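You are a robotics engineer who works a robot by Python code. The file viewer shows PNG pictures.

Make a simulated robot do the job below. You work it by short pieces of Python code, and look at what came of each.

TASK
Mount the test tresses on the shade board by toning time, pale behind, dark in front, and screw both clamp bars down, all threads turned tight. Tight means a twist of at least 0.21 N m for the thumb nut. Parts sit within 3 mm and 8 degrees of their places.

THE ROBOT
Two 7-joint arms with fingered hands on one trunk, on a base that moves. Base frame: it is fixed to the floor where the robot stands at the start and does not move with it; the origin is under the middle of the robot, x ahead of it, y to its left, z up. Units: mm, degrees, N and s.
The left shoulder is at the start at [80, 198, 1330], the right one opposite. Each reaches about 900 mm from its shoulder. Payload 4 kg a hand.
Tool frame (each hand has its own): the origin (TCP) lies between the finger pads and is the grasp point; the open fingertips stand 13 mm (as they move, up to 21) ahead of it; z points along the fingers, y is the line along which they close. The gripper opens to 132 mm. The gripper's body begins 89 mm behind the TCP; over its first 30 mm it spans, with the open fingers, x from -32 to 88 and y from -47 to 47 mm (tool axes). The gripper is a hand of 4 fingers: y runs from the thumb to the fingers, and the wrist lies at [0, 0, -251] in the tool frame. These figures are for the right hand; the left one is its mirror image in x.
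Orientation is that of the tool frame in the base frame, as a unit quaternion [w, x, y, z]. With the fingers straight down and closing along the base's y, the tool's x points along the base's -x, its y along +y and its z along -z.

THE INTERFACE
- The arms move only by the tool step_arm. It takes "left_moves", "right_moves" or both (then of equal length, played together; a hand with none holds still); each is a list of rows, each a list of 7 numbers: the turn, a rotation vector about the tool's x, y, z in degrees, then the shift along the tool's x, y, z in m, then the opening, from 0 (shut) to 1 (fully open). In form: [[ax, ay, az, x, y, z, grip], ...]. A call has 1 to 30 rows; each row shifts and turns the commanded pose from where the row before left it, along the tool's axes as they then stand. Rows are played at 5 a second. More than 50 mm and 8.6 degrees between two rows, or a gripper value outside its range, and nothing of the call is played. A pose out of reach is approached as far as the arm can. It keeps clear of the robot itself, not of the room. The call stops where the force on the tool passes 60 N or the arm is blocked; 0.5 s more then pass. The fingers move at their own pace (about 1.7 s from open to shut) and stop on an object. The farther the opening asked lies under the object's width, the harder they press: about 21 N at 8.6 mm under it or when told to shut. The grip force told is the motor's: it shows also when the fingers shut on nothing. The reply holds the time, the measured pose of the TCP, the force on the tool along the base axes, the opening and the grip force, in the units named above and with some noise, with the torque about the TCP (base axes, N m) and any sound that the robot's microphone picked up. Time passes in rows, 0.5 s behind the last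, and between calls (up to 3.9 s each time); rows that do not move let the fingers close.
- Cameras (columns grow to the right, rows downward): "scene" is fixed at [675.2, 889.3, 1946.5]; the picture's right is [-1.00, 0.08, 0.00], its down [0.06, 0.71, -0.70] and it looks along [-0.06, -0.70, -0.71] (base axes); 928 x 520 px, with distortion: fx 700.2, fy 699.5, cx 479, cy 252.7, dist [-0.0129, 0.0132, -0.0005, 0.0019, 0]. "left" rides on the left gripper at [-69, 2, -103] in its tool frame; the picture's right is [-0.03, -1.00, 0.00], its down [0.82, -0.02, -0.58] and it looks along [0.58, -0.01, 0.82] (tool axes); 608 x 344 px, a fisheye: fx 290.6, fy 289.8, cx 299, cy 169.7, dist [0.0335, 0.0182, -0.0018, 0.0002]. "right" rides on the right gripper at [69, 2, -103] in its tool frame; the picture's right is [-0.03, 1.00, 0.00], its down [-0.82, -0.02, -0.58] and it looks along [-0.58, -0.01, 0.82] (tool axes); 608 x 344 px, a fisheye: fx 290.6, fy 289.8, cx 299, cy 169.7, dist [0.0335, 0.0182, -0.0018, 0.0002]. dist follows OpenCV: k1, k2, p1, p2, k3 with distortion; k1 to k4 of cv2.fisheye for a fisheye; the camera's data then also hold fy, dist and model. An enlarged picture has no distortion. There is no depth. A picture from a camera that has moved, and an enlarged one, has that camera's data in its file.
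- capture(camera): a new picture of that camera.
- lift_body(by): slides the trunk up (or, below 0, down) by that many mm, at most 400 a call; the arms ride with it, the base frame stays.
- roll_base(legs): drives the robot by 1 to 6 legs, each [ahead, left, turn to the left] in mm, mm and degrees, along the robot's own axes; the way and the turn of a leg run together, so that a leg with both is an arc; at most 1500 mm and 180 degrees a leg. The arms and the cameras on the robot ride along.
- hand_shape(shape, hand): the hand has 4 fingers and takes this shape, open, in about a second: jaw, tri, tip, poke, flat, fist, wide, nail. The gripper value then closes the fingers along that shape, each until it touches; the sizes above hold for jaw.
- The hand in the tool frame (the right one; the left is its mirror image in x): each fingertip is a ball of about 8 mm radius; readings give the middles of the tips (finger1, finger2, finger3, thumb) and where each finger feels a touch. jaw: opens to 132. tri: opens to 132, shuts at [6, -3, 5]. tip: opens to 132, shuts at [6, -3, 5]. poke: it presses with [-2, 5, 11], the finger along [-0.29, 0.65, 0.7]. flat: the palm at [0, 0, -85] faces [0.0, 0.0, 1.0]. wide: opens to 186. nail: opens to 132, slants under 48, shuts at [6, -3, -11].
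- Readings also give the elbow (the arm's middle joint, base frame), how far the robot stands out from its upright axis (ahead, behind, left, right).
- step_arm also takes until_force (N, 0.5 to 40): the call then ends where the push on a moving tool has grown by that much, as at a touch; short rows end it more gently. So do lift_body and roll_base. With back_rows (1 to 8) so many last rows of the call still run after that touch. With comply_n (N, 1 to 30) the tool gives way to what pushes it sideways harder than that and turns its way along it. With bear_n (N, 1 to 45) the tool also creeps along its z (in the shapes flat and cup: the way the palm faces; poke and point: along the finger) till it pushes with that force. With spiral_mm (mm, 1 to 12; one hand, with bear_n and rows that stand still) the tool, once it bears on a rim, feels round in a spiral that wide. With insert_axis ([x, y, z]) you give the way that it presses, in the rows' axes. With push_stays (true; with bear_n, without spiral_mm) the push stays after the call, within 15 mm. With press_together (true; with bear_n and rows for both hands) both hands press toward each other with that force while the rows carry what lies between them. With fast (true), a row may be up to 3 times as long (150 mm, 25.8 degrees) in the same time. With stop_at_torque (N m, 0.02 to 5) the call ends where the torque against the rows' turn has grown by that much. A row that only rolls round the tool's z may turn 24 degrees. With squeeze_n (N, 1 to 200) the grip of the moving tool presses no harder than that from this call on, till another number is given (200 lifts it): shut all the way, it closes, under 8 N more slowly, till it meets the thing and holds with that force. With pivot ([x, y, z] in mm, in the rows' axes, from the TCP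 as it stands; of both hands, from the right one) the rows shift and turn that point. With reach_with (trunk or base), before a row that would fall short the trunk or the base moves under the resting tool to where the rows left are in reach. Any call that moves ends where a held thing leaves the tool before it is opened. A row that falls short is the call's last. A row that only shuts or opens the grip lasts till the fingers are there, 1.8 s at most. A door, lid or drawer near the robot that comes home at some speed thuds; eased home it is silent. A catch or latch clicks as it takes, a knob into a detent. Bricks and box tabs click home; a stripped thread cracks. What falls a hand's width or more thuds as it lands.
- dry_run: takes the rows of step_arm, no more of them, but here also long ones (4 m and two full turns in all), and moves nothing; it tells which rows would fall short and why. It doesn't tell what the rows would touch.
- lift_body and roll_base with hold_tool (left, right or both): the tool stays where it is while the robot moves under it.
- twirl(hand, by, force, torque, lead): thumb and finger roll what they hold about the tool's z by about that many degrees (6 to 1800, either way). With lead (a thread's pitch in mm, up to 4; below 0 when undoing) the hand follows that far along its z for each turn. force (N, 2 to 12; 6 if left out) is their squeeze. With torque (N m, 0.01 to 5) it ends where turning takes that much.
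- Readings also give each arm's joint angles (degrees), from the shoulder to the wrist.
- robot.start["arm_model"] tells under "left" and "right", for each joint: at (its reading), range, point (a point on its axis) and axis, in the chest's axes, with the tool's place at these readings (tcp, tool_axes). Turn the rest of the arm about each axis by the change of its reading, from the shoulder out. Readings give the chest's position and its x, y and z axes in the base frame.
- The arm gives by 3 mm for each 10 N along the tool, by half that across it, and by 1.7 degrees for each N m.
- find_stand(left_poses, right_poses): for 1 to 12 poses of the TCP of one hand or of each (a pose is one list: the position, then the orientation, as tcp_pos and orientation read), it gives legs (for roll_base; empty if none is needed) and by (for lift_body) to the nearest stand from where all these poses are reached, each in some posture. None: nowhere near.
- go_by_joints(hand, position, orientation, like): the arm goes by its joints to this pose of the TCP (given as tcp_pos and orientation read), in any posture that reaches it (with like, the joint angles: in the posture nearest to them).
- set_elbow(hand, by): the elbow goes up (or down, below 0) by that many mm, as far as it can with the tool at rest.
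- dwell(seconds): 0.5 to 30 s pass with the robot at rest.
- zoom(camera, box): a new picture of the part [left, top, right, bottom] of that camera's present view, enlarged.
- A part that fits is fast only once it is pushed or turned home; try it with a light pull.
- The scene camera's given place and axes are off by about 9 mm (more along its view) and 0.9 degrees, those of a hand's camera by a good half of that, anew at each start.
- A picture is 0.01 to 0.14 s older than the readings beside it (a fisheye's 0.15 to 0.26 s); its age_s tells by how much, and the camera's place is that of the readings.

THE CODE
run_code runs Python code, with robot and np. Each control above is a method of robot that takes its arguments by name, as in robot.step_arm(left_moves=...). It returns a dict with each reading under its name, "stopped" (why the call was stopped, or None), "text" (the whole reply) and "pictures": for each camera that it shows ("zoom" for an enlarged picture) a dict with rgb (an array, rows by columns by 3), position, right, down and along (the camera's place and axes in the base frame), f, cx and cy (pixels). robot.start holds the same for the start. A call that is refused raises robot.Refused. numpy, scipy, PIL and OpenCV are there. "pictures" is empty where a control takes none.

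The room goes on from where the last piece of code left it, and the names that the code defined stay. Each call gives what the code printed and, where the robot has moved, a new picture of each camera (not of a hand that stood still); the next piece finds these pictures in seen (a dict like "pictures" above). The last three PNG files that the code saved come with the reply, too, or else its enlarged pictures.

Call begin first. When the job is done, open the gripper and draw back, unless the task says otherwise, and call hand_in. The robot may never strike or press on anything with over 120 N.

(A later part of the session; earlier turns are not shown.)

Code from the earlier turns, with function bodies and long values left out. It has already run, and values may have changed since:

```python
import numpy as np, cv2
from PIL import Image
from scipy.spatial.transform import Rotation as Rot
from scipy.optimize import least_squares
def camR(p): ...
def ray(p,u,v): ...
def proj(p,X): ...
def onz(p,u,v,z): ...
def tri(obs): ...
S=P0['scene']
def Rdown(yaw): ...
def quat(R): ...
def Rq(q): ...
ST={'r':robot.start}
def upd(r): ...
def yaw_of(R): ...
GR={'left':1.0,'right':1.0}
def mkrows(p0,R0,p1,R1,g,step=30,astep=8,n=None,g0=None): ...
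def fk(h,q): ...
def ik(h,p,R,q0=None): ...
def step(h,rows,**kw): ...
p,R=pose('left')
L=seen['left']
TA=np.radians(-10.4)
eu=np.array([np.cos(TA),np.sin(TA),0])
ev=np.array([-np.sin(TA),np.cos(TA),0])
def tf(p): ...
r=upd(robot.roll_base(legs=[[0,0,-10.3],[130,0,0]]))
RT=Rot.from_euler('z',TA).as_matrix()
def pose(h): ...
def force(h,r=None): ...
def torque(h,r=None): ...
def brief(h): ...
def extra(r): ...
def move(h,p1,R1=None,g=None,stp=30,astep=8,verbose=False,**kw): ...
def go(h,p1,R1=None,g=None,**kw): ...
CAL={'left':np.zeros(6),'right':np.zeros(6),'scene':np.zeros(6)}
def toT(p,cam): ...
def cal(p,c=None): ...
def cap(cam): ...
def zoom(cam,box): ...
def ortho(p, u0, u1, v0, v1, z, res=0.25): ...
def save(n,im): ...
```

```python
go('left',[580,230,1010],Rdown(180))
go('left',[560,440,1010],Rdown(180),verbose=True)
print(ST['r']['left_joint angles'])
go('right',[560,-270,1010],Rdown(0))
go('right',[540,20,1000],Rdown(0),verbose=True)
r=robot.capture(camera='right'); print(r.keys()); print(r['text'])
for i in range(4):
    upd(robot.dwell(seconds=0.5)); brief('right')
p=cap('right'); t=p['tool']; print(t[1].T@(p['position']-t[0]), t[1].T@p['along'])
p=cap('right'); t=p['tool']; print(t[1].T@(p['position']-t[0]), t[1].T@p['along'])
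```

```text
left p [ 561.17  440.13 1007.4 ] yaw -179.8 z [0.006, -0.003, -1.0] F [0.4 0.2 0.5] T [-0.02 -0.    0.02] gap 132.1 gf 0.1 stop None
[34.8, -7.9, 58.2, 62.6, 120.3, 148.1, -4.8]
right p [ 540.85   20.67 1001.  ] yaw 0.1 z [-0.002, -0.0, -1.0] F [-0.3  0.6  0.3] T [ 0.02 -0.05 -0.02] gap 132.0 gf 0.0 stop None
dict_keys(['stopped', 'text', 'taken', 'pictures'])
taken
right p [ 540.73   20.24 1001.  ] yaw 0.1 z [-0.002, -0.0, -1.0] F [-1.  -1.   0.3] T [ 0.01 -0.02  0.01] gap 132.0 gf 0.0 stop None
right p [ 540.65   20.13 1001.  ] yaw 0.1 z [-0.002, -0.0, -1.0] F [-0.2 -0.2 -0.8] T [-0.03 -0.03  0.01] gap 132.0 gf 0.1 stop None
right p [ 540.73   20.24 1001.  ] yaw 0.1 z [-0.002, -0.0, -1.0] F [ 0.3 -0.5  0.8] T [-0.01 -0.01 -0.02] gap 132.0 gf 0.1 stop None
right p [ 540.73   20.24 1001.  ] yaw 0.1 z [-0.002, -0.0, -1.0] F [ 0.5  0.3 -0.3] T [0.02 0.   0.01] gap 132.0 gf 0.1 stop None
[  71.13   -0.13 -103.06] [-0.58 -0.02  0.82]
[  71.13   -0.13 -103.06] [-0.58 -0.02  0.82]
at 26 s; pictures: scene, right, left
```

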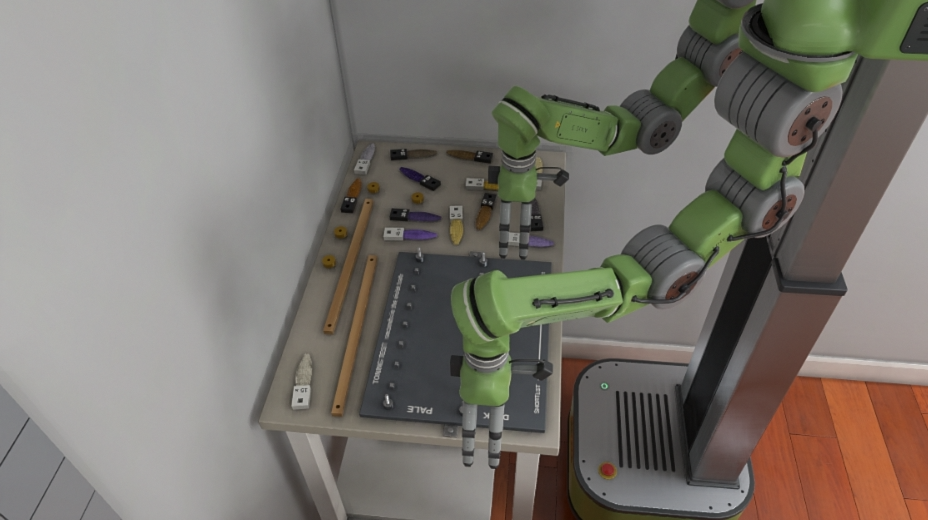

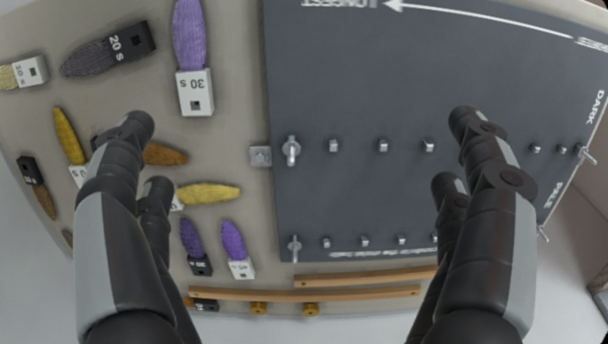

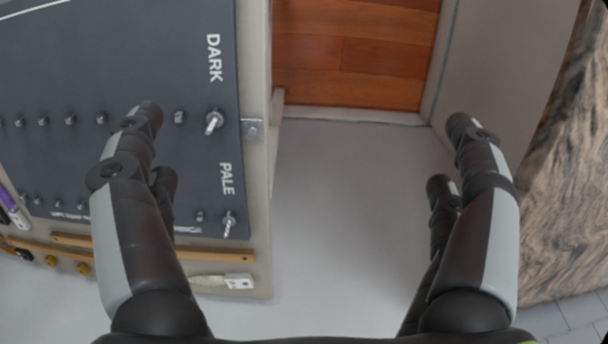

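```python
def zoomat(cam,X,half=35,full=None):
    full=full or cap(cam)
    uv=proj(cal(full),X)[0]
    d=np.linalg.norm(np.array(X)-full['position']); hp=max(half/d*full['f'],20)
    H,W=full['rgb'].shape[:2]
    box=[max(0,uv[0]-hp),max(0,uv[1]-hp),min(W,uv[0]+hp),min(H,uv[1]+hp)]
    if box[2]-box[0]<hp or box[3]-box[1]<hp: return None
    return zoom(cam,box)
FA=np.array([552,-90,897.]); FB=np.array([478,50,895.])
views=[]
def grab(h,feats):
    upd(robot.dwell(seconds=0.5))
    f=cap(h); zs=[zoomat(h,X,45,f) for X in feats]
    t=f['tool']; print(t[0],'%.1f'%yaw_of(t[1]),t[1].T@(f['position']-t[0]), (t[1].T@f['along']).round(4).tolist(),ST['r'][h+'_joint angles'])
    views.append((f,zs))
for (u,v,z,yaw) in [(520,-60,970,0),(500,-40,1030,0),(540,-110,1000,45),(550,-100,970,90),(540,-120,1020,90),(570,-100,970,135),(550,-60,980,60),(530,-60,970,-10),(535,-60,970,-50),(550,-60,970,-90),(550,-30,1020,-90),(570,-70,970,-135)]:
    go('right',[u,v,z],Rdown(yaw)); grab('right',[FA,FB])
ims=[]
for f,zs in views:
    ims.append(ortho(zs[0],510,590,-130,-50,897,0.33) if zs[0] else np.zeros((243,243,3),np.uint8))
save('a',np.vstack([np.hstack(ims[i:i+4]) for i in (0,4,8)]))
```

```text
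[518.82 -59.83 970.  ] 0.1 [  71.19    0.86 -102.09] [-0.5768, -0.0156, 0.8167] [-24.0, -16.5, 37.7, 95.4, 110.8, 158.6, 44.7]
[ 498.94  -38.46 1029.8 ] -0.4 [  69.81   -0.22 -101.33] [-0.5771, -0.0137, 0.8165] [-28.8, -31.8, 68.4, 82.2, 104.6, 165.0, 44.0]
[ 539.9  -110.96  999.2 ] 45.4 [  70.3     1.11 -104.33] [-0.5775, -0.0129, 0.8162] [-14.4, -31.6, 69.2, 75.1, 120.3, 147.7, -0.7]
[551.61 -99.97 969.  ] 89.8 [  71.05    3.89 -104.29] [-0.5781, -0.0133, 0.8159] [-15.7, -29.9, 68.7, 68.2, 128.9, 136.2, -35.2]
[ 538.96 -120.79 1023.  ] 89.8 [  69.98    2.46 -102.39] [-0.5774, -0.015, 0.8163] [-12.9, -36.9, 80.0, 69.6, 120.0, 148.0, -46.9]
right p [569.02 -97.89 967.4 ] yaw 135.4 z [-0.007, -0.002, -1.0] F [-0.3  0.8 -0.6] T [0.03 0.04 0.  ] gap 132.0 gf 0.1 stop None
Traceback (most recent call last):
  File "code11", line 18, in <module>
    go('right',[u,v,z],Rdown(yaw)); grab('right',[FA,FB])
    ~~^^^^^^^^^^^^^^^^^^^^^^^^^^^^
  File "code9", line 26, in go
    if not r['ok']: raise RuntimeError('move failed')
                    ^^^^^^^^^^^^^^^^^^^^^^^^^^^^^^^^^
RuntimeError: move failed
at 37 s; pictures: scene, right, 059_zoom.png, 063_zoom.png, 064_zoom.png
```

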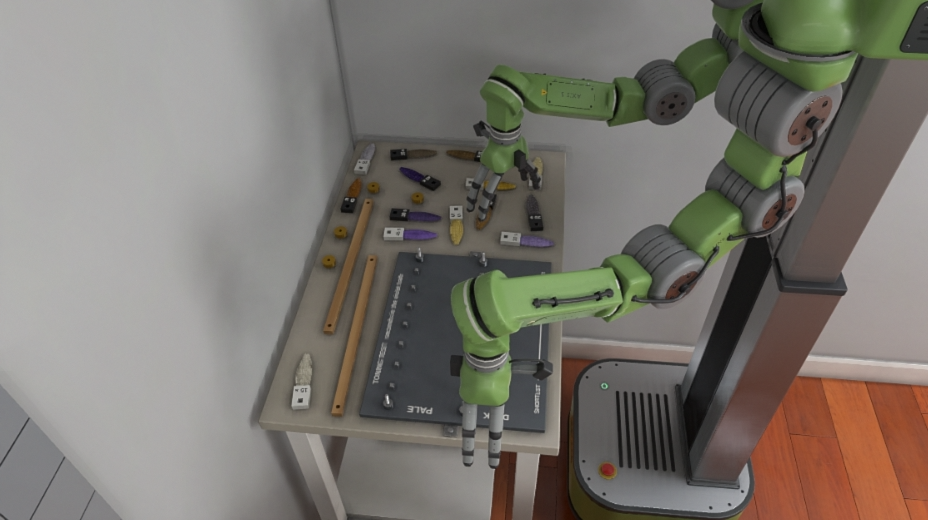

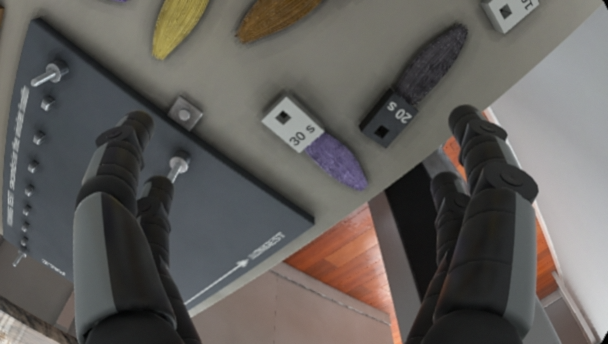

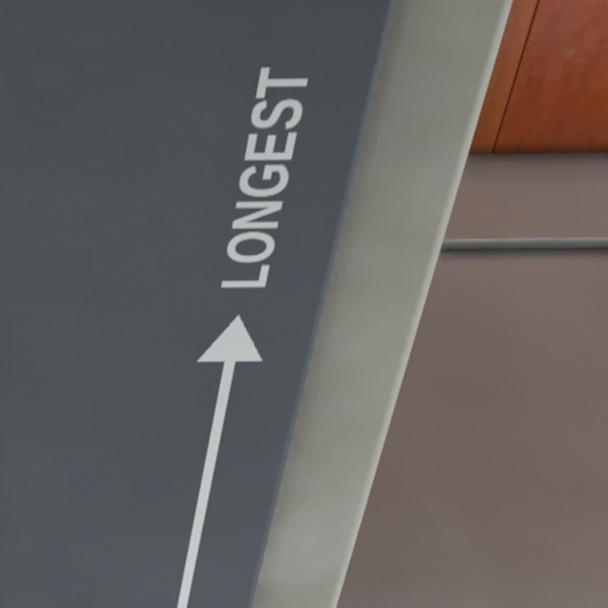

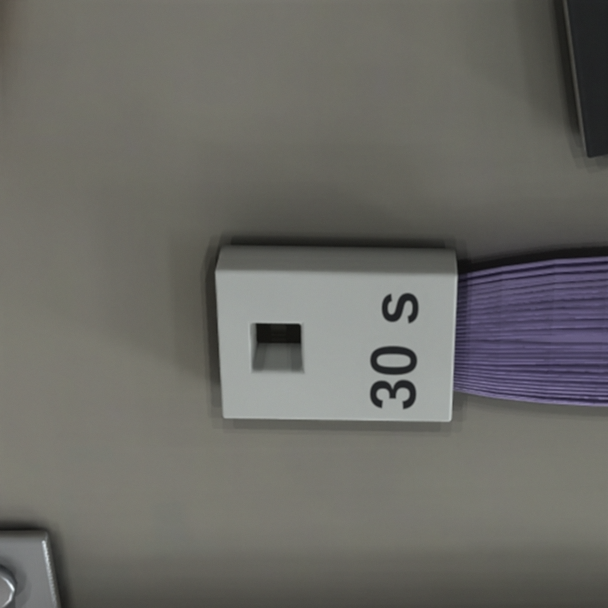

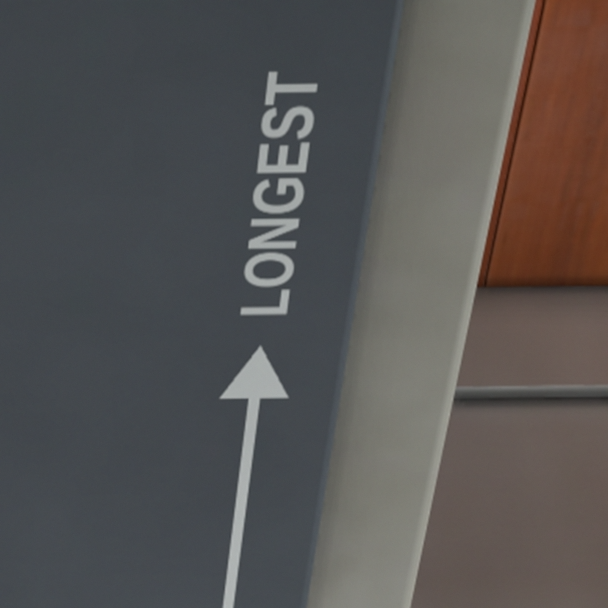

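```python
def move(h,p1,R1=None,g=None,stp=30,astep=8,verbose=False,**kw):
    p0,R0=pose(h); p1=np.array(p1,float)
    if R1 is None: R1=R0
    if g is None: g=GR[h]
    r=step(h,mkrows(p0,R0,p1,R1,g,stp,astep),**kw)
    p,R=pose(h); e=np.linalg.norm(p-p1); ea=np.degrees(Rot.from_matrix(R.T@R1).magnitude())
    r['ok']=(not r['stopped']) and e<6 and ea<2.5
    if verbose or not r['ok']: brief(h); extra(r)
    return r
grab('right',[FA,FB])
for (u,v,z,yaw) in [(550,-60,980,60),(530,-60,970,-10),(535,-60,970,-50),(550,-60,970,-90),(550,-30,1020,-90),(570,-70,970,-120)]:
    go('right',[u,v,z],Rdown(yaw)); grab('right',[FA,FB])
ims=[]
for f,zs in views:
    ims.append(ortho(zs[0],510,590,-130,-50,897,0.33) if zs[0] else np.zeros((243,243,3),np.uint8))
save('a',np.vstack([np.hstack(ims[i:i+4]) for i in (0,4,8)]))
ims=[]
for f,zs in views:
    ims.append(ortho(zs[1],440,520,5,85,895,0.33) if zs[1] else np.zeros((243,243,3),np.uint8))
save('b',np.vstack([np.hstack(ims[i:i+4]) for i in (0,4,8)]))
```

```text
[568.99 -98.3  967.6 ] 135.1 [  70.44    3.85 -103.89] [-0.5776, -0.0133, 0.8162] [-15.1, -27.6, 72.6, 59.2, 131.9, 131.8, -78.1]
[550.32 -60.25 979.8 ] 60.2 [  70.61    0.77 -103.01] [-0.5789, -0.0118, 0.8153] [-22.0, -23.2, 61.3, 72.7, 123.1, 143.3, -4.7]
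[530.51 -60.32 970.2 ] -10.2 [  70.39   -1.44 -102.6 ] [-0.5786, -0.0127, 0.8155] [-22.8, -19.2, 45.6, 88.0, 117.2, 151.6, 60.1]
[535.29 -60.36 970.1 ] -50.1 [  69.22    0.09 -103.5 ] [-0.5768, -0.0148, 0.8168] [-22.7, -13.6, 37.0, 93.0, 111.8, 157.6, 94.6]
[549.31 -59.21 969.6 ] -90.0 [  66.74    1.09 -103.97] [-0.5762, -0.0165, 0.8172] [-22.1, -5.9, 27.0, 96.8, 106.2, 163.4, 128.4]
[ 550.65  -29.38 1021.2 ] -89.9 [  68.      0.85 -103.52] [-0.5769, -0.0157, 0.8167] [-26.0, -16.5, 58.2, 76.6, 105.0, 165.1, 130.9]
[570.66 -70.85 969.5 ] -120.0 [  67.6     0.95 -103.6 ] [-0.5774, -0.0124, 0.8164] [-19.2, -7.7, 35.2, 87.8, 114.5, 154.2, 163.8]
at 50 s; pictures: scene, right, a.png, b.png
```

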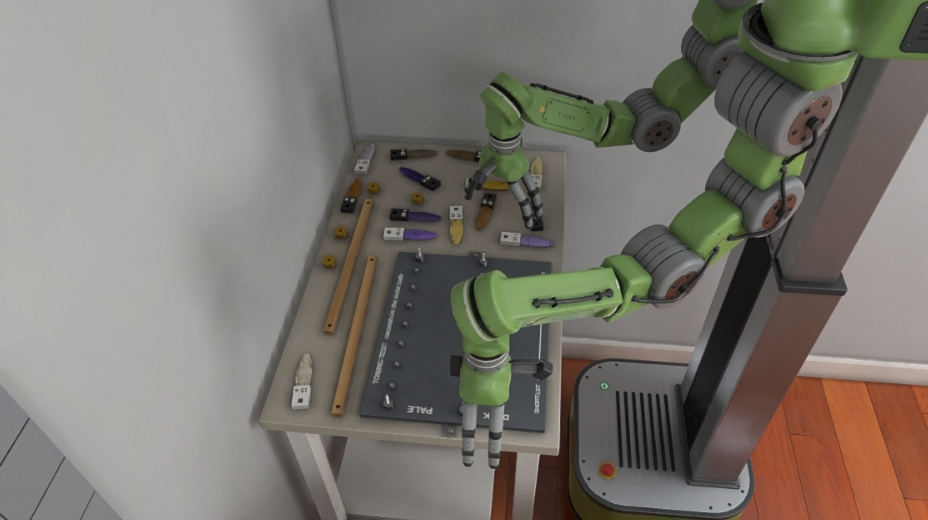

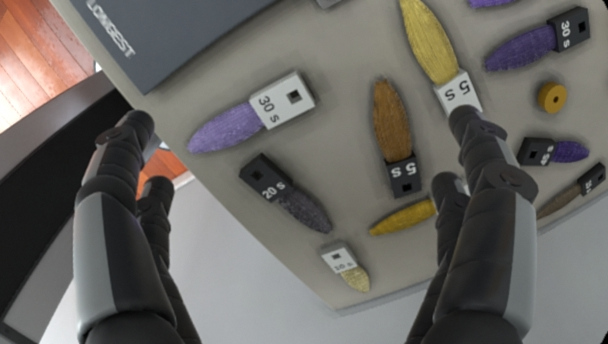

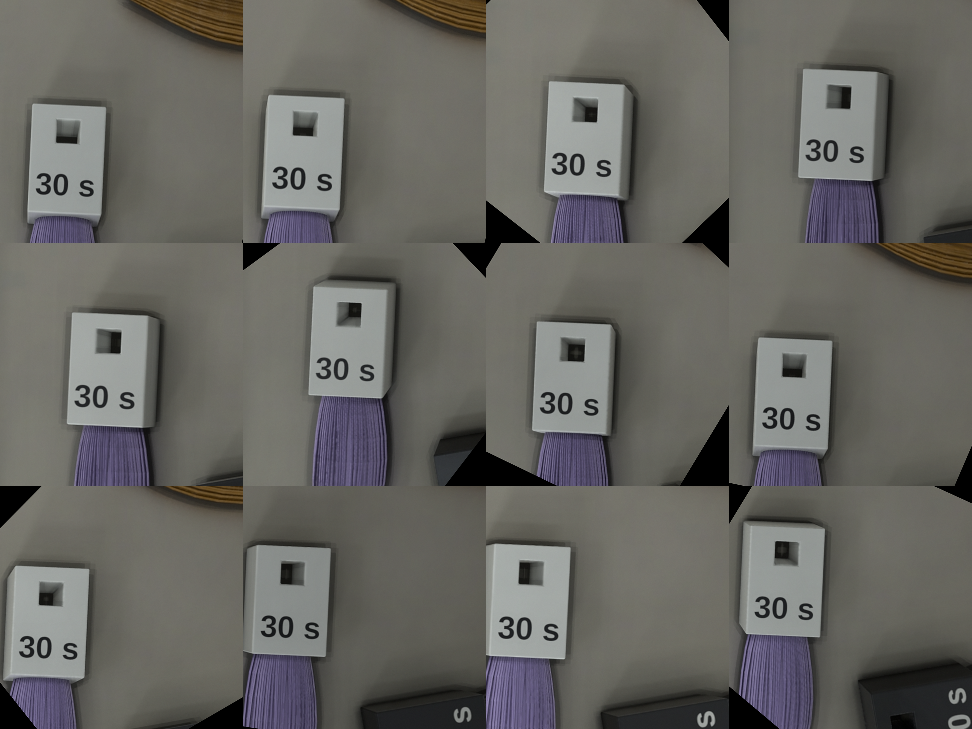

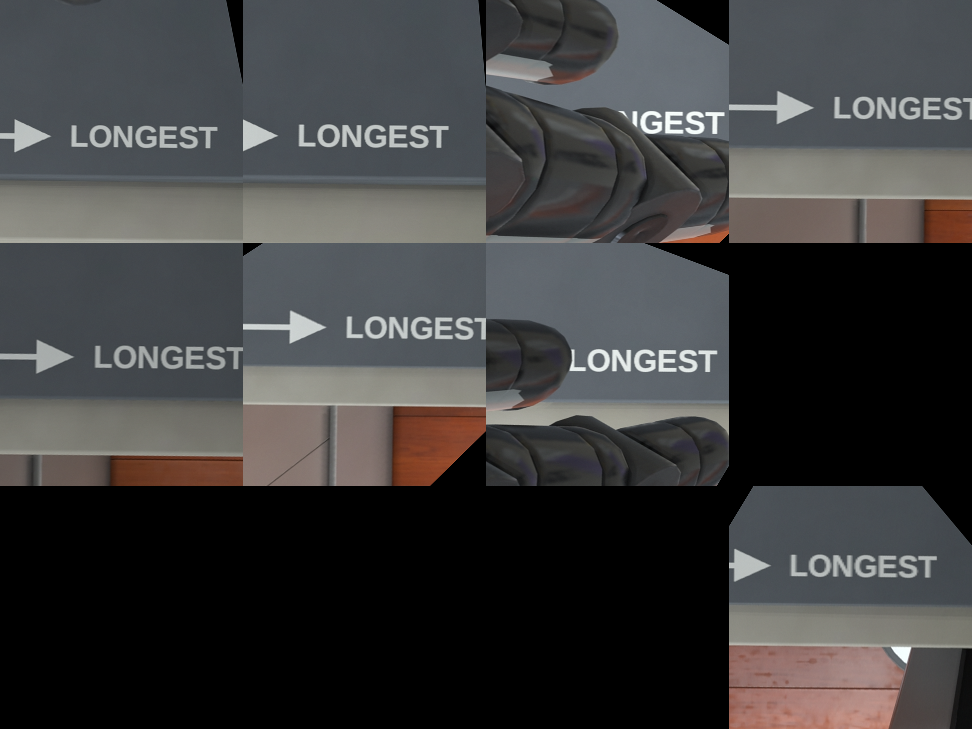

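```python
def gray(im): return cv2.cvtColor(im,cv2.COLOR_RGB2GRAY).astype(np.float32)
def subpix(m):
    i,j=np.unravel_index(np.argmax(m),m.shape); s=m[i,j]; a=b=0
    if 0<i<m.shape[0]-1: a=0.5*(m[i-1,j]-m[i+1,j])/(m[i-1,j]-2*s+m[i+1,j])
    if 0<j<m.shape[1]-1: b=0.5*(m[i,j-1]-m[i,j+1])/(m[i,j-1]-2*s+m[i,j+1])
    return i+a,j+b,s
def match(ref,Xr,p,hu,hv,srch,res=0.2,X0=None):
    X0=Xr if X0 is None else X0
    t=gray(ortho(ref,Xr[0]-hu,Xr[0]+hu,Xr[1]-hv,Xr[1]+hv,Xr[2],res))
    im=gray(ortho(p,X0[0]-hu-srch,X0[0]+hu+srch,X0[1]-hv-srch,X0[1]+hv+srch,X0[2],res))
    i,j,s=subpix(cv2.matchTemplate(im,t,cv2.TM_CCOEFF_NORMED))
    return np.array([X0[0]+srch-i*res,X0[1]+srch-j*res,X0[2]]),s
def build(feats,views,h,srch,thr=0.8):
    obs=[]
    for k,(X,hu,hv,zi,refv) in enumerate(feats):
        ref=views[refv][1][zi] if zi is not None else views[refv][0]
        for vi,(f,zs) in enumerate(views):
            p=zs[zi] if zi is not None else f
            if p is None: continue
            Y,s=match(cal(ref),X,cal(p),hu,hv,srch)
            if s>thr: obs.append((k,vi,p,proj(cal(p),Y)[0],s))
    return obs
def alt(p):
    # camera pose from the TCP reading instead
    q=dict(p); t,R=p['tool']; s=1 if p['cam']=='right' else -1
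    q['position']=t+R@np.array([69*s,2,-103.]); return q
def ba(obs,feats,h,f=lambda p:p):
    x0=np.r_[CAL[h],np.array([F[0] for F in feats]).ravel()]
    def res(x):
        out=[]
        for k,vi,p,uv,s in obs:
            o,d=ray(cal(f(p),x[:6]),*uv); X=x[6+3*k:9+3*k]-o
            out.append(X-d*(X@d))
        return np.r_[np.array(out).ravel(),x[:3]*0.03,x[3:6]*0.3]
    s=least_squares(res,x0,loss='soft_l1',f_scale=0.5)
    return s.x[:6],s.x[6:].reshape(-1,3),s.fun[:-6].reshape(-1,3)
feats=[(np.array([590-185*.33,-50-65*.33,897]),6,11,0,0),(np.array([520-137*.33,85-110*.33,895]),6,14,1,0),(np.array([520-137*.33,85-180*.33,895]),6,12,1,0)]
obs=build(feats,views,'right',25)
print([(k,vi,round(float(s),2)) for k,vi,p,uv,s in obs])
for f in (lambda p:p,alt):
    c,X,e=ba(obs,feats,'right',f); print(c,'\n',X,np.sqrt((e**2).sum(1).mean()),np.linalg.norm(e,axis=1))
```

```text
[(0, 0, 1.0), (0, 1, 0.94), (0, 2, 0.96), (0, 3, 0.97), (0, 4, 0.94), (0, 5, 0.97), (0, 6, 0.98), (0, 7, 0.99), (0, 8, 0.99), (0, 9, 0.98), (0, 10, 0.93), (0, 11, 0.97), (1, 0, 1.0), (1, 1, 0.95), (1, 3, 0.99), (1, 4, 0.94), (1, 5, 0.98), (1, 6, 0.94), (1, 11, 0.97), (2, 0, 1.0), (2, 1, 0.96), (2, 2, 0.94), (2, 3, 0.98), (2, 4, 0.95), (2, 5, 0.98), (2, 6, 0.98), (2, 11, 0.98)]
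[ 0.28 -2.68 -5.56  0.08  0.26 -0.95] 
 [[540.67 -74.34 877.46]
 [475.82  60.31 877.56]
 [476.35  34.26 877.72]] 0.4724052430011426 [1.15 0.36 0.14 0.3  0.16 0.32 0.6  0.59 0.32 0.39 0.59 0.25 0.77 0.52 0.26 0.33 0.05 0.45 0.37 0.91 0.41 0.3  0.29 0.37 0.01 0.45 0.28]
[ 1.15 -2.69 17.59  0.1   0.23 -0.7 ] 
 [[541.72 -72.78 853.01]
 [477.3   62.91 853.01]
 [477.56  36.7  852.87]] 0.7347973954894887 [1.27 0.47 0.92 1.   0.44 0.88 0.73 0.87 0.52 0.86 0.64 0.63 0.42 0.28 1.02 0.44 0.46 1.16 0.13 0.52 0.4  0.66 1.05 0.34 0.68 1.08 0.19]
at 50 s; pictures: none, as the robot has not moved
```

```python
def Rtilt(yaw,au=0,av=0):
    # au: fingers lean toward +u (deg); av: fingers lean toward +v
    return Rot.from_rotvec(np.radians([av,-au,0])).as_matrix()@Rdown(yaw)
FA=np.array([546,-74,880.]); FB=np.array([476,50,880.])
go('right',[550,-60,970],Rdown(-40))
for (u,v,z,yaw,au,av) in [(530,-50,970,0,25,0),(500,-20,960,0,10,0),(540,-70,980,0,10,25),(540,-40,980,0,10,-25),(530,-70,970,80,25,0),(560,-70,960,80,-10,20)]:
    r=move('right',[u,v,z],Rtilt(yaw,au,av)); grab('right',[FA,FB])
feats=[(np.array([540.7,-74.3,880]),6,11,0,0),(np.array([475.8,60.3,880]),6,14,1,0),(np.array([476.3,34.3,880]),6,12,1,0)]
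CAL['right']=np.array([0.28,-2.68,-3,0.08,0.26,-0.95])
obs=build(feats,views,'right',12)
print([(k,vi,round(float(s),2)) for k,vi,p,uv,s in obs])
for f in (alt,lambda p:p):
    c,X,e=ba(obs,feats,'right',f); print(c,'\n',X,np.sqrt((e**2).sum(1).mean()),np.linalg.norm(e,axis=1))
```

```text
[531.35 -49.39 970.5 ] -0.2 [  70.68    0.06 -104.17] [-0.5762, -0.0147, 0.8171] [-34.7, -33.4, 38.9, 106.2, 130.5, 109.9, 87.0]
[500.27 -21.34 959.6 ] 0.1 [  69.63   -0.26 -104.16] [-0.5764, -0.0147, 0.8171] [-35.9, -27.4, 44.5, 96.2, 124.4, 133.2, 74.5]
[539.48 -69.35 978.1 ] 2.2 [  70.67    1.36 -105.68] [-0.5781, -0.016, 0.8158] [-4.0, -27.0, 39.0, 103.2, 159.4, 127.4, 57.0]
[538.49 -40.66 981.1 ] -2.3 [  70.22    0.63 -103.81] [-0.579, -0.0151, 0.8152] [-42.7, -18.4, 59.2, 66.4, 87.6, 152.9, 58.2]
[530.54 -69.37 970.3 ] 78.5 [  71.27    1.8  -103.64] [-0.5765, -0.0155, 0.8169] [-30.8, -43.2, 52.0, 100.2, 134.2, 105.2, 6.3]
[562.18 -68.95 958.2 ] 82.4 [  71.48    3.93 -104.33] [-0.5781, -0.0159, 0.8158] [-5.7, -18.0, 60.3, 61.9, 145.7, 143.9, -34.4]
[(0, 0, 1.0), (0, 1, 0.98), (0, 2, 0.99), (0, 3, 0.98), (0, 4, 0.99), (0, 5, 0.99), (0, 6, 1.0), (0, 7, 1.0), (0, 8, 1.0), (0, 9, 0.99), (0, 10, 0.99), (0, 11, 0.99), (0, 12, 1.0), (0, 13, 0.98), (0, 14, 0.99), (0, 15, 0.98), (0, 16, 0.99), (0, 17, 0.99), (1, 0, 1.0), (1, 1, 0.99), (1, 3, 0.99), (1, 4, 0.99), (1, 5, 0.99), (1, 6, 0.91), (1, 11, 0.98), (1, 13, 1.0), (1, 15, 0.98), (1, 16, 0.98), (1, 17, 0.98), (2, 0, 1.0), (2, 1, 1.0), (2, 2, 0.99), (2, 3, 1.0), (2, 4, 0.99), (2, 5, 0.99), (2, 6, 0.98), (2, 11, 0.99), (2, 13, 1.0), (2, 15, 0.99), (2, 16, 0.93), (2, 17, 0.98)]
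[ 1.18 -0.75 -0.26  0.14  0.2   0.21] 
 [[545.51 -72.73 871.08]
 [481.04  67.49 870.78]
 [480.98  40.59 870.78]] 0.8893762399029292 [1.15 0.31 0.78 0.7  0.66 0.73 1.78 0.98 0.54 0.81 0.67 1.07 0.42 0.47 0.32 0.31 0.57 1.51 0.35 0.36 0.75 0.37 0.53 2.09 0.43 0.84 0.17 0.66 1.56 0.42 0.3
 0.46 0.8  0.32 0.63 2.01 0.53 0.85 0.13 0.58 1.61]
[ 0.19 -1.4   1.74  0.04  0.08 -0.03] 
 [[544.57 -74.3  872.37]
 [480.25  63.88 872.44]
 [480.43  37.38 872.52]] 0.685770332478703 [1.7  0.48 0.45 0.34 0.23 0.21 0.77 0.72 0.11 0.34 0.66 0.43 0.07 0.92 0.84 0.35 0.42 0.66 1.42 0.6  0.4  0.08 0.09 0.63 0.38 1.23 0.72 0.13 0.76 1.51 0.58
 0.54 0.43 0.14 0.12 0.63 0.38 1.11 0.64 0.24 0.7 ]
at 65 s; pictures: scene, right, 121_zoom.png, 125_zoom.png, 126_zoom.png
```

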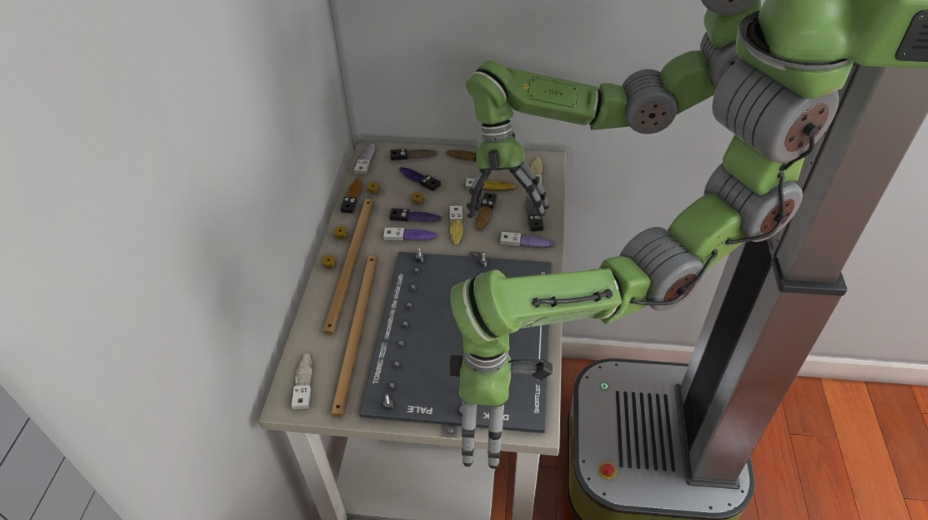

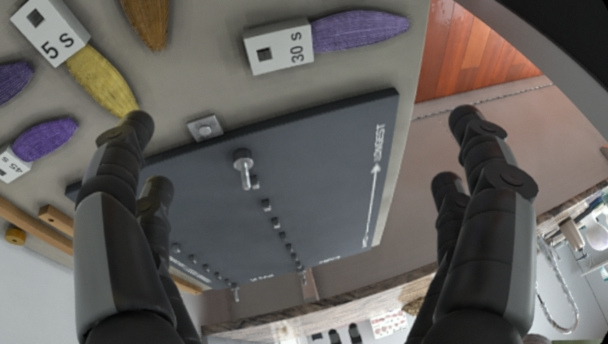

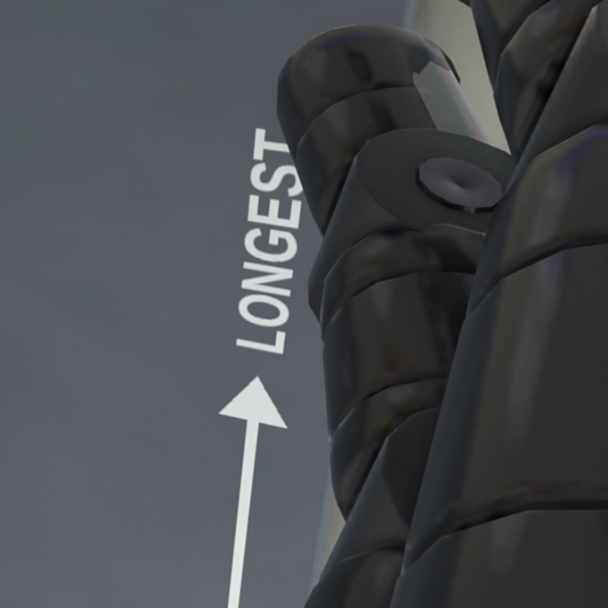

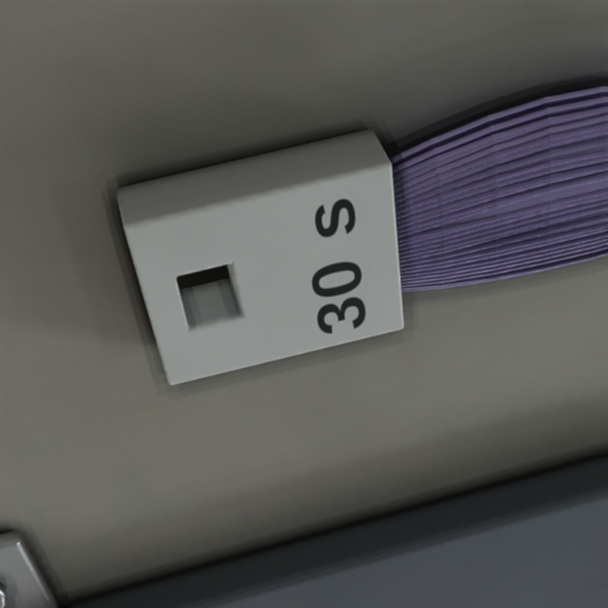

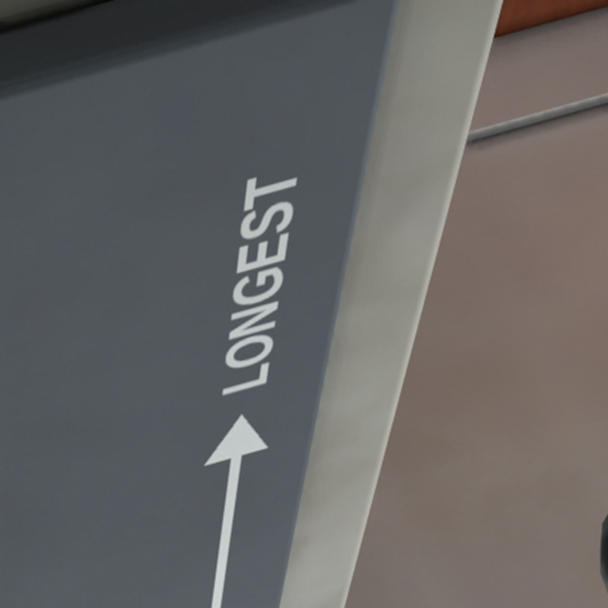

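```python
def mix(a):
    def f(p):
        q=dict(p); q['position']=p['position']*(1-a)+a*alt(p)['position']; return q
    return f
for a in (-0.5,0,0.25,0.5,0.75,1):
    c,X,e=ba(obs,feats,'right',mix(a)); print(a,c,X[0],np.sqrt((e**2).sum(1).mean()))
c,X,e=ba(obs,feats,'right')
for vi in range(len(views)):
    f=views[vi][0]
    print(vi,alt(f)['position']-f['position'],[e[i].round(2).tolist() for i,o in enumerate(obs) if o[1]==vi])
print({k:v for k,v in views[0][1][0].items() if k!='rgb'})
print({k:v for k,v in views[0][0].items() if k!='rgb'})
```

```text
-0.5 [-0.3  -1.52  2.54  0.01  0.02 -0.1 ] [544.11 -75.01 873.09] 0.9659998883189511
0 [ 0.19 -1.4   1.74  0.04  0.08 -0.03] [544.57 -74.3  872.37] 0.685770332478703
0.25 [ 0.4  -1.34  1.28  0.06  0.11 -0.02] [544.8  -73.92 872.09] 0.6320233300777707
0.5 [ 0.65 -1.19  0.78  0.08  0.14  0.05] [545.03 -73.5  871.74] 0.6543497141304078
0.75 [ 0.9  -0.99  0.24  0.11  0.17  0.13] [545.27 -73.1  871.4 ] 0.7470011454354449
1 [ 1.18 -0.75 -0.26  0.14  0.2   0.21] [545.51 -72.73 871.08] 0.8893762399029292
0 [2.19 1.14 0.92] [[1.51, 0.36, 0.7], [1.24, 0.47, 0.49], [1.36, 0.49, 0.46]]
1 [0.81 2.22 1.67] [[0.43, -0.04, 0.2], [0.23, 0.5, 0.25], [0.33, 0.43, 0.2]]
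2 [ 0.27  1.55 -1.33] [[-0.43, 0.06, -0.08], [-0.41, -0.27, -0.22]]
3 [ 1.89  2.05 -1.29] [[0.33, 0.05, 0.02], [0.37, -0.04, -0.17], [0.41, 0.02, -0.12]]
4 [0.46 0.97 0.61] [[-0.0, 0.21, 0.1], [-0.01, 0.05, 0.06], [0.05, 0.1, 0.08]]
5 [ 0.28  2.33 -0.9 ] [[0.19, 0.08, -0.04], [0.06, -0.02, -0.07], [0.1, -0.0, -0.07]]
6 [-0.27  2.01 -0.03] [[0.13, -0.75, -0.15], [0.24, -0.42, -0.41], [0.22, -0.45, -0.38]]
7 [1.98 3.14 0.42] [[0.52, 0.47, 0.16]]
8 [ 1.61  1.06 -0.5 ] [[-0.09, -0.06, -0.01]]
9 [ 0.91  2.26 -0.98] [[-0.05, 0.31, -0.13]]
10 [ 1.15  1.01 -0.52] [[0.44, -0.45, 0.19]]
11 [ 1.6   0.69 -0.6 ] [[-0.41, -0.03, 0.13], [-0.33, -0.06, 0.18], [-0.33, -0.09, 0.18]]
12 [ 2.03  1.93 -0.33] [[0.02, -0.06, 0.02]]
13 [ 0.82  2.25 -1.05] [[-0.66, 0.27, -0.58], [-1.16, 0.22, -0.34], [-1.03, 0.29, -0.3]]
14 [ 2.07  1.65 -1.85] [[-0.44, -0.63, -0.34]]
15 [ 1.38  0.94 -1.1 ] [[-0.21, -0.28, 0.0], [-0.02, -0.68, -0.24], [0.05, -0.63, -0.12]]
16 [ 0.47  2.27 -0.48] [[-0.07, 0.4, 0.11], [0.02, 0.08, 0.09], [0.05, 0.17, 0.16]]
17 [ 2.13  2.51 -0.9 ] [[-0.61, -0.23, -0.07], [-0.73, -0.21, 0.07], [-0.67, -0.19, 0.09]]
{'position': array([ 447.65,  -59.26, 1072.1 ]), 'right': array([0.02, 1.  , 0.  ]), 'down': array([ 0.82, -0.02,  0.58]), 'along': array([ 0.58, -0.01, -0.82]), 'f': 1307.3, 'cx': 500.7, 'cy': 412.8, 'age_s': 0.217, 'cam': 'right', 'tool': (array([518.82, -59.83, 970.  ]), array([[-1., -0., -0.],
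       [-0.,  1.,  0.],
       [ 0.,  0., -1.]]))}
{'position': array([ 447.65,  -59.26, 1072.1 ]), 'right': array([0.02, 1.  , 0.  ]), 'down': array([ 0.82, -0.02,  0.58]), 'along': array([ 0.58, -0.01, -0.82]), 'f': 290.6, 'cx': 299.0, 'cy': 169.7, 'fy': 289.8, 'dist': array([ 0.03,  0.02, -0.  ,  0.  ]), 'model': 'fisheye', 'age_s': 0.217, 'cam': 'right', 'tool': (array([518.82, -59.83, 970.  ]), array([[-1., -0., -0.],
       [-0.,  1.,  0.],
       [ 0.,  0., -1.]]))}
at 65 s; pictures: none, as the robot has not moved
```

```python
CAL['right']=np.array([0.3,-1.37,1.5,0.05,0.1,-0.03])
go('right',[560,60,980],Rdown(0))
def setgrip(h,g,**kw):
    return step(h,[[0,0,0,0,0,0,float(g)]],**kw)
def tips(h): return np.array(ST['r'][h+'_fingertips'],float)
def toolcam(p):
    # camera in tool frame, from the nominal mount and the calibration
    q=cal(p); t,R=p['tool']; s=1 if p['cam']=='right' else -1
    o=dict(q); o['position']=np.array([69*s,2,-103.])+CAL[p['cam']][:3]
    for k in ('right','down','along'): o[k]=R.T@q[k]
    return o
def drawtips(p,h):
    im=p['rgb'].copy(); c=toolcam(p)
    for t in tips(h):
        uv=proj(c,t)[0]; r=8/np.linalg.norm(t-c['position'])*p['f']
        cv2.circle(im,(int(round(uv[0])),int(round(uv[1]))),int(r),(255,0,0),1)
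    return im
ims=[];sims=[]
for sh in ('jaw','tip','nail','tri'):
    r=upd(robot.hand_shape(shape=sh,hand='right'))
    for g in (0.22,):
        r=setgrip('right',g); print(sh,g,r['right_finger_gap'],tips('right').tolist())
        z=zoom('right',[190,50,410,270]); ims.append(cv2.resize(drawtips(z,'right'),(460,460)))
        z=zoom('left',[0,100,240,340]) if 0 else None
        s=cap('scene'); uv=proj(s,pose('right')[0]+[0,0,40])[0]
        z=zoom('scene',[uv[0]-60,uv[1]-55,uv[0]+60,uv[1]+55]); sims.append(cv2.resize(z['rgb'],(460,422)))
save('a',np.vstack([np.hstack(ims[:2]),np.hstack(ims[2:])]))
save('b',np.vstack([np.hstack(sims[:2]),np.hstack(sims[2:])]))
```

```text
jaw 0.22 29.0 [[18.1, 22.3, 4.4], [-17.2, 22.0, 4.7], [-17.2, -22.6, 4.7], [18.6, -22.8, 5.6]]
tip 0.22 30.4 [[18.0, 21.1, 4.7], [-17.6, 20.8, 5.6], [-18.2, -20.6, 4.9], [17.6, -22.6, 4.8]]
nail 0.22 29.1 [[18.2, 21.7, -10.0], [-17.8, 22.1, -11.1], [-18.4, -22.1, -10.9], [18.4, -21.8, -10.6]]
tri 0.22 27.0 [[18.5, 20.0, 5.3], [-18.4, 19.5, 4.5], [-18.6, -20.5, 5.4], [18.0, -21.1, 5.4]]
at 82 s; pictures: scene, right, a.png, b.png
```

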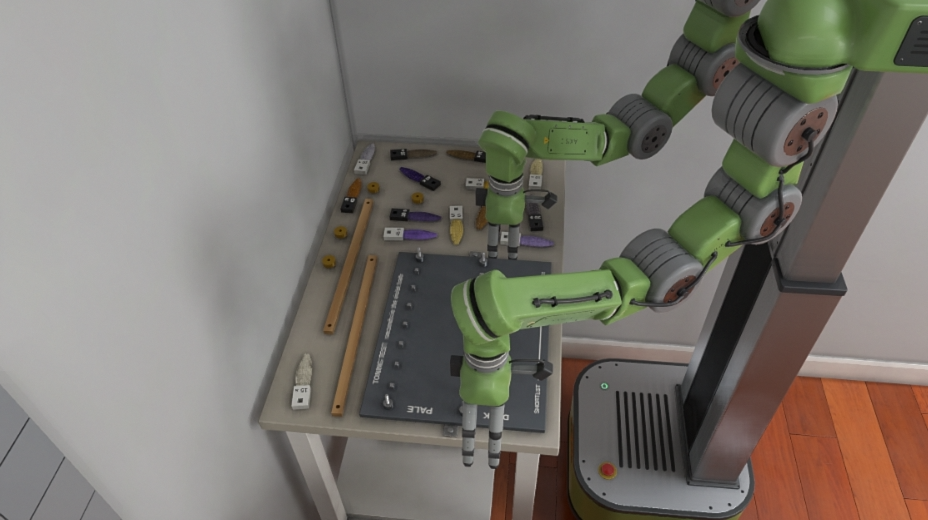

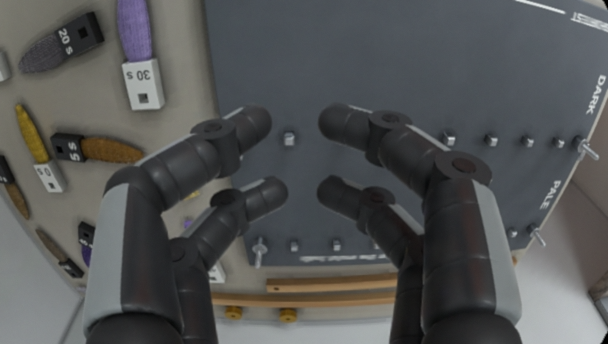

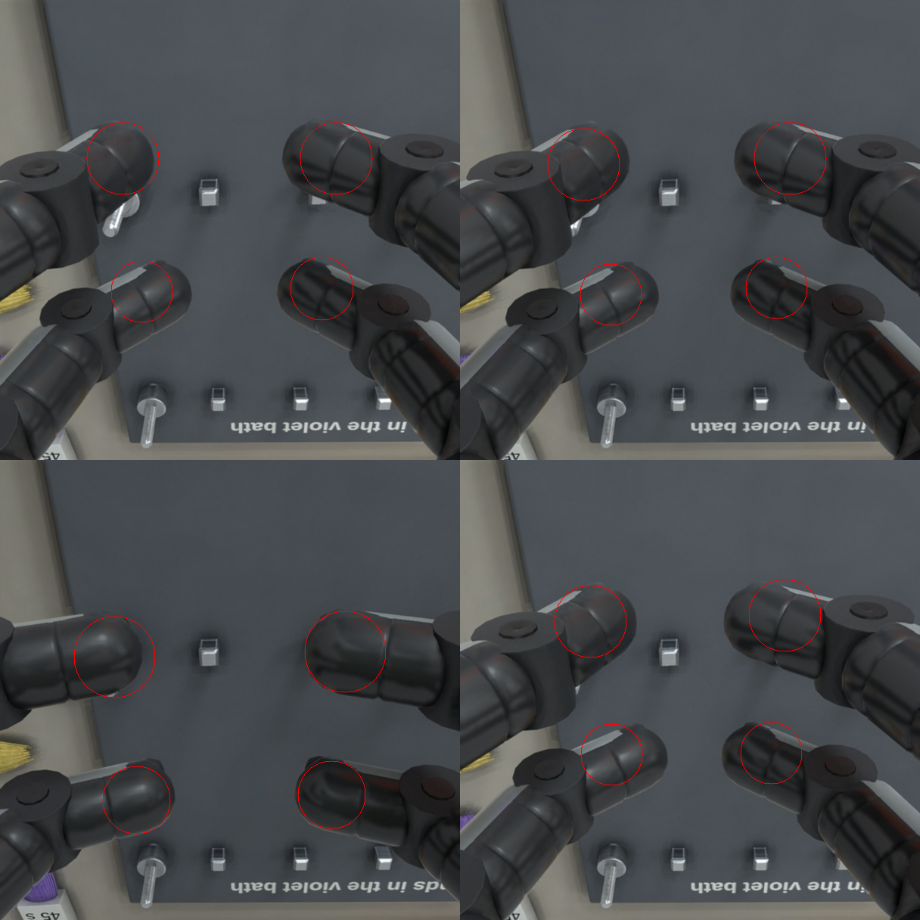

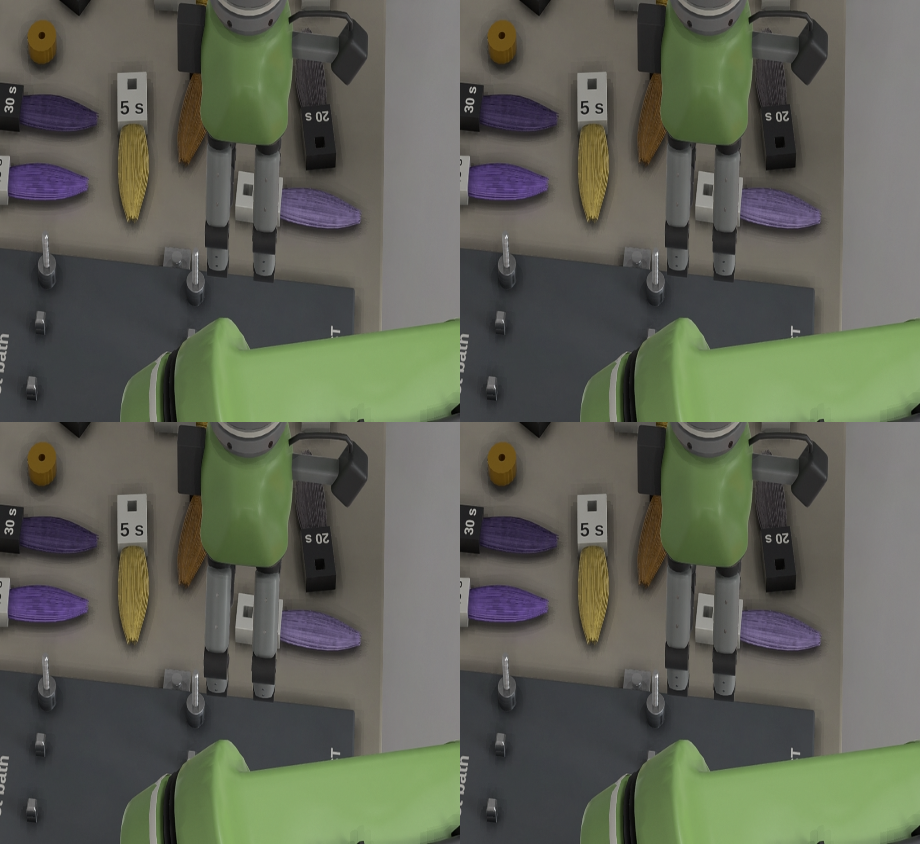

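```python
upd(robot.hand_shape(shape='jaw',hand='right')); GR['right']=1.0
def grid(im,u0,u1,v0,v1,res,stp=10,col=(0,255,255)):
    im=im.copy()
    for u in np.arange(np.ceil(u0/stp)*stp,u1,stp):
        y=int(round((u1-u)/res)); cv2.line(im,(0,y),(6,y),col,1); cv2.putText(im,'%d'%u,(8,y+4),0,0.35,col,1)
    for v in np.arange(np.ceil(v0/stp)*stp,v1,stp):
        x=int(round((v1-v)/res)); cv2.line(im,(x,0),(x,6),col,1); cv2.putText(im,'%d'%v,(x-10,17),0,0.35,col,1)
    return im
def og(p,u0,u1,v0,v1,z,res,stp=10): return grid(ortho(cal(p),u0,u1,v0,v1,z,res),u0,u1,v0,v1,res,stp)
save('a',np.hstack([og(views[i][1][0],525,585,-100,-50,872.2,0.11) for i in (7,3)]))
go('right',[570,20,935],Rdown(0)); upd(robot.dwell(seconds=0.5))
f=cap('right'); pv1=zoomat('right',[598,20,885],45,f)
go('right',[545,20,935],Rtilt(0,25,0)); upd(robot.dwell(seconds=0.5))
f=cap('right'); pv2=zoomat('right',[598,20,885],45,f)
save('b',pv1['rgb']); save('c',pv2['rgb'])
```

```text
at 86 s; pictures: scene, right, a.png, b.png, c.png
```

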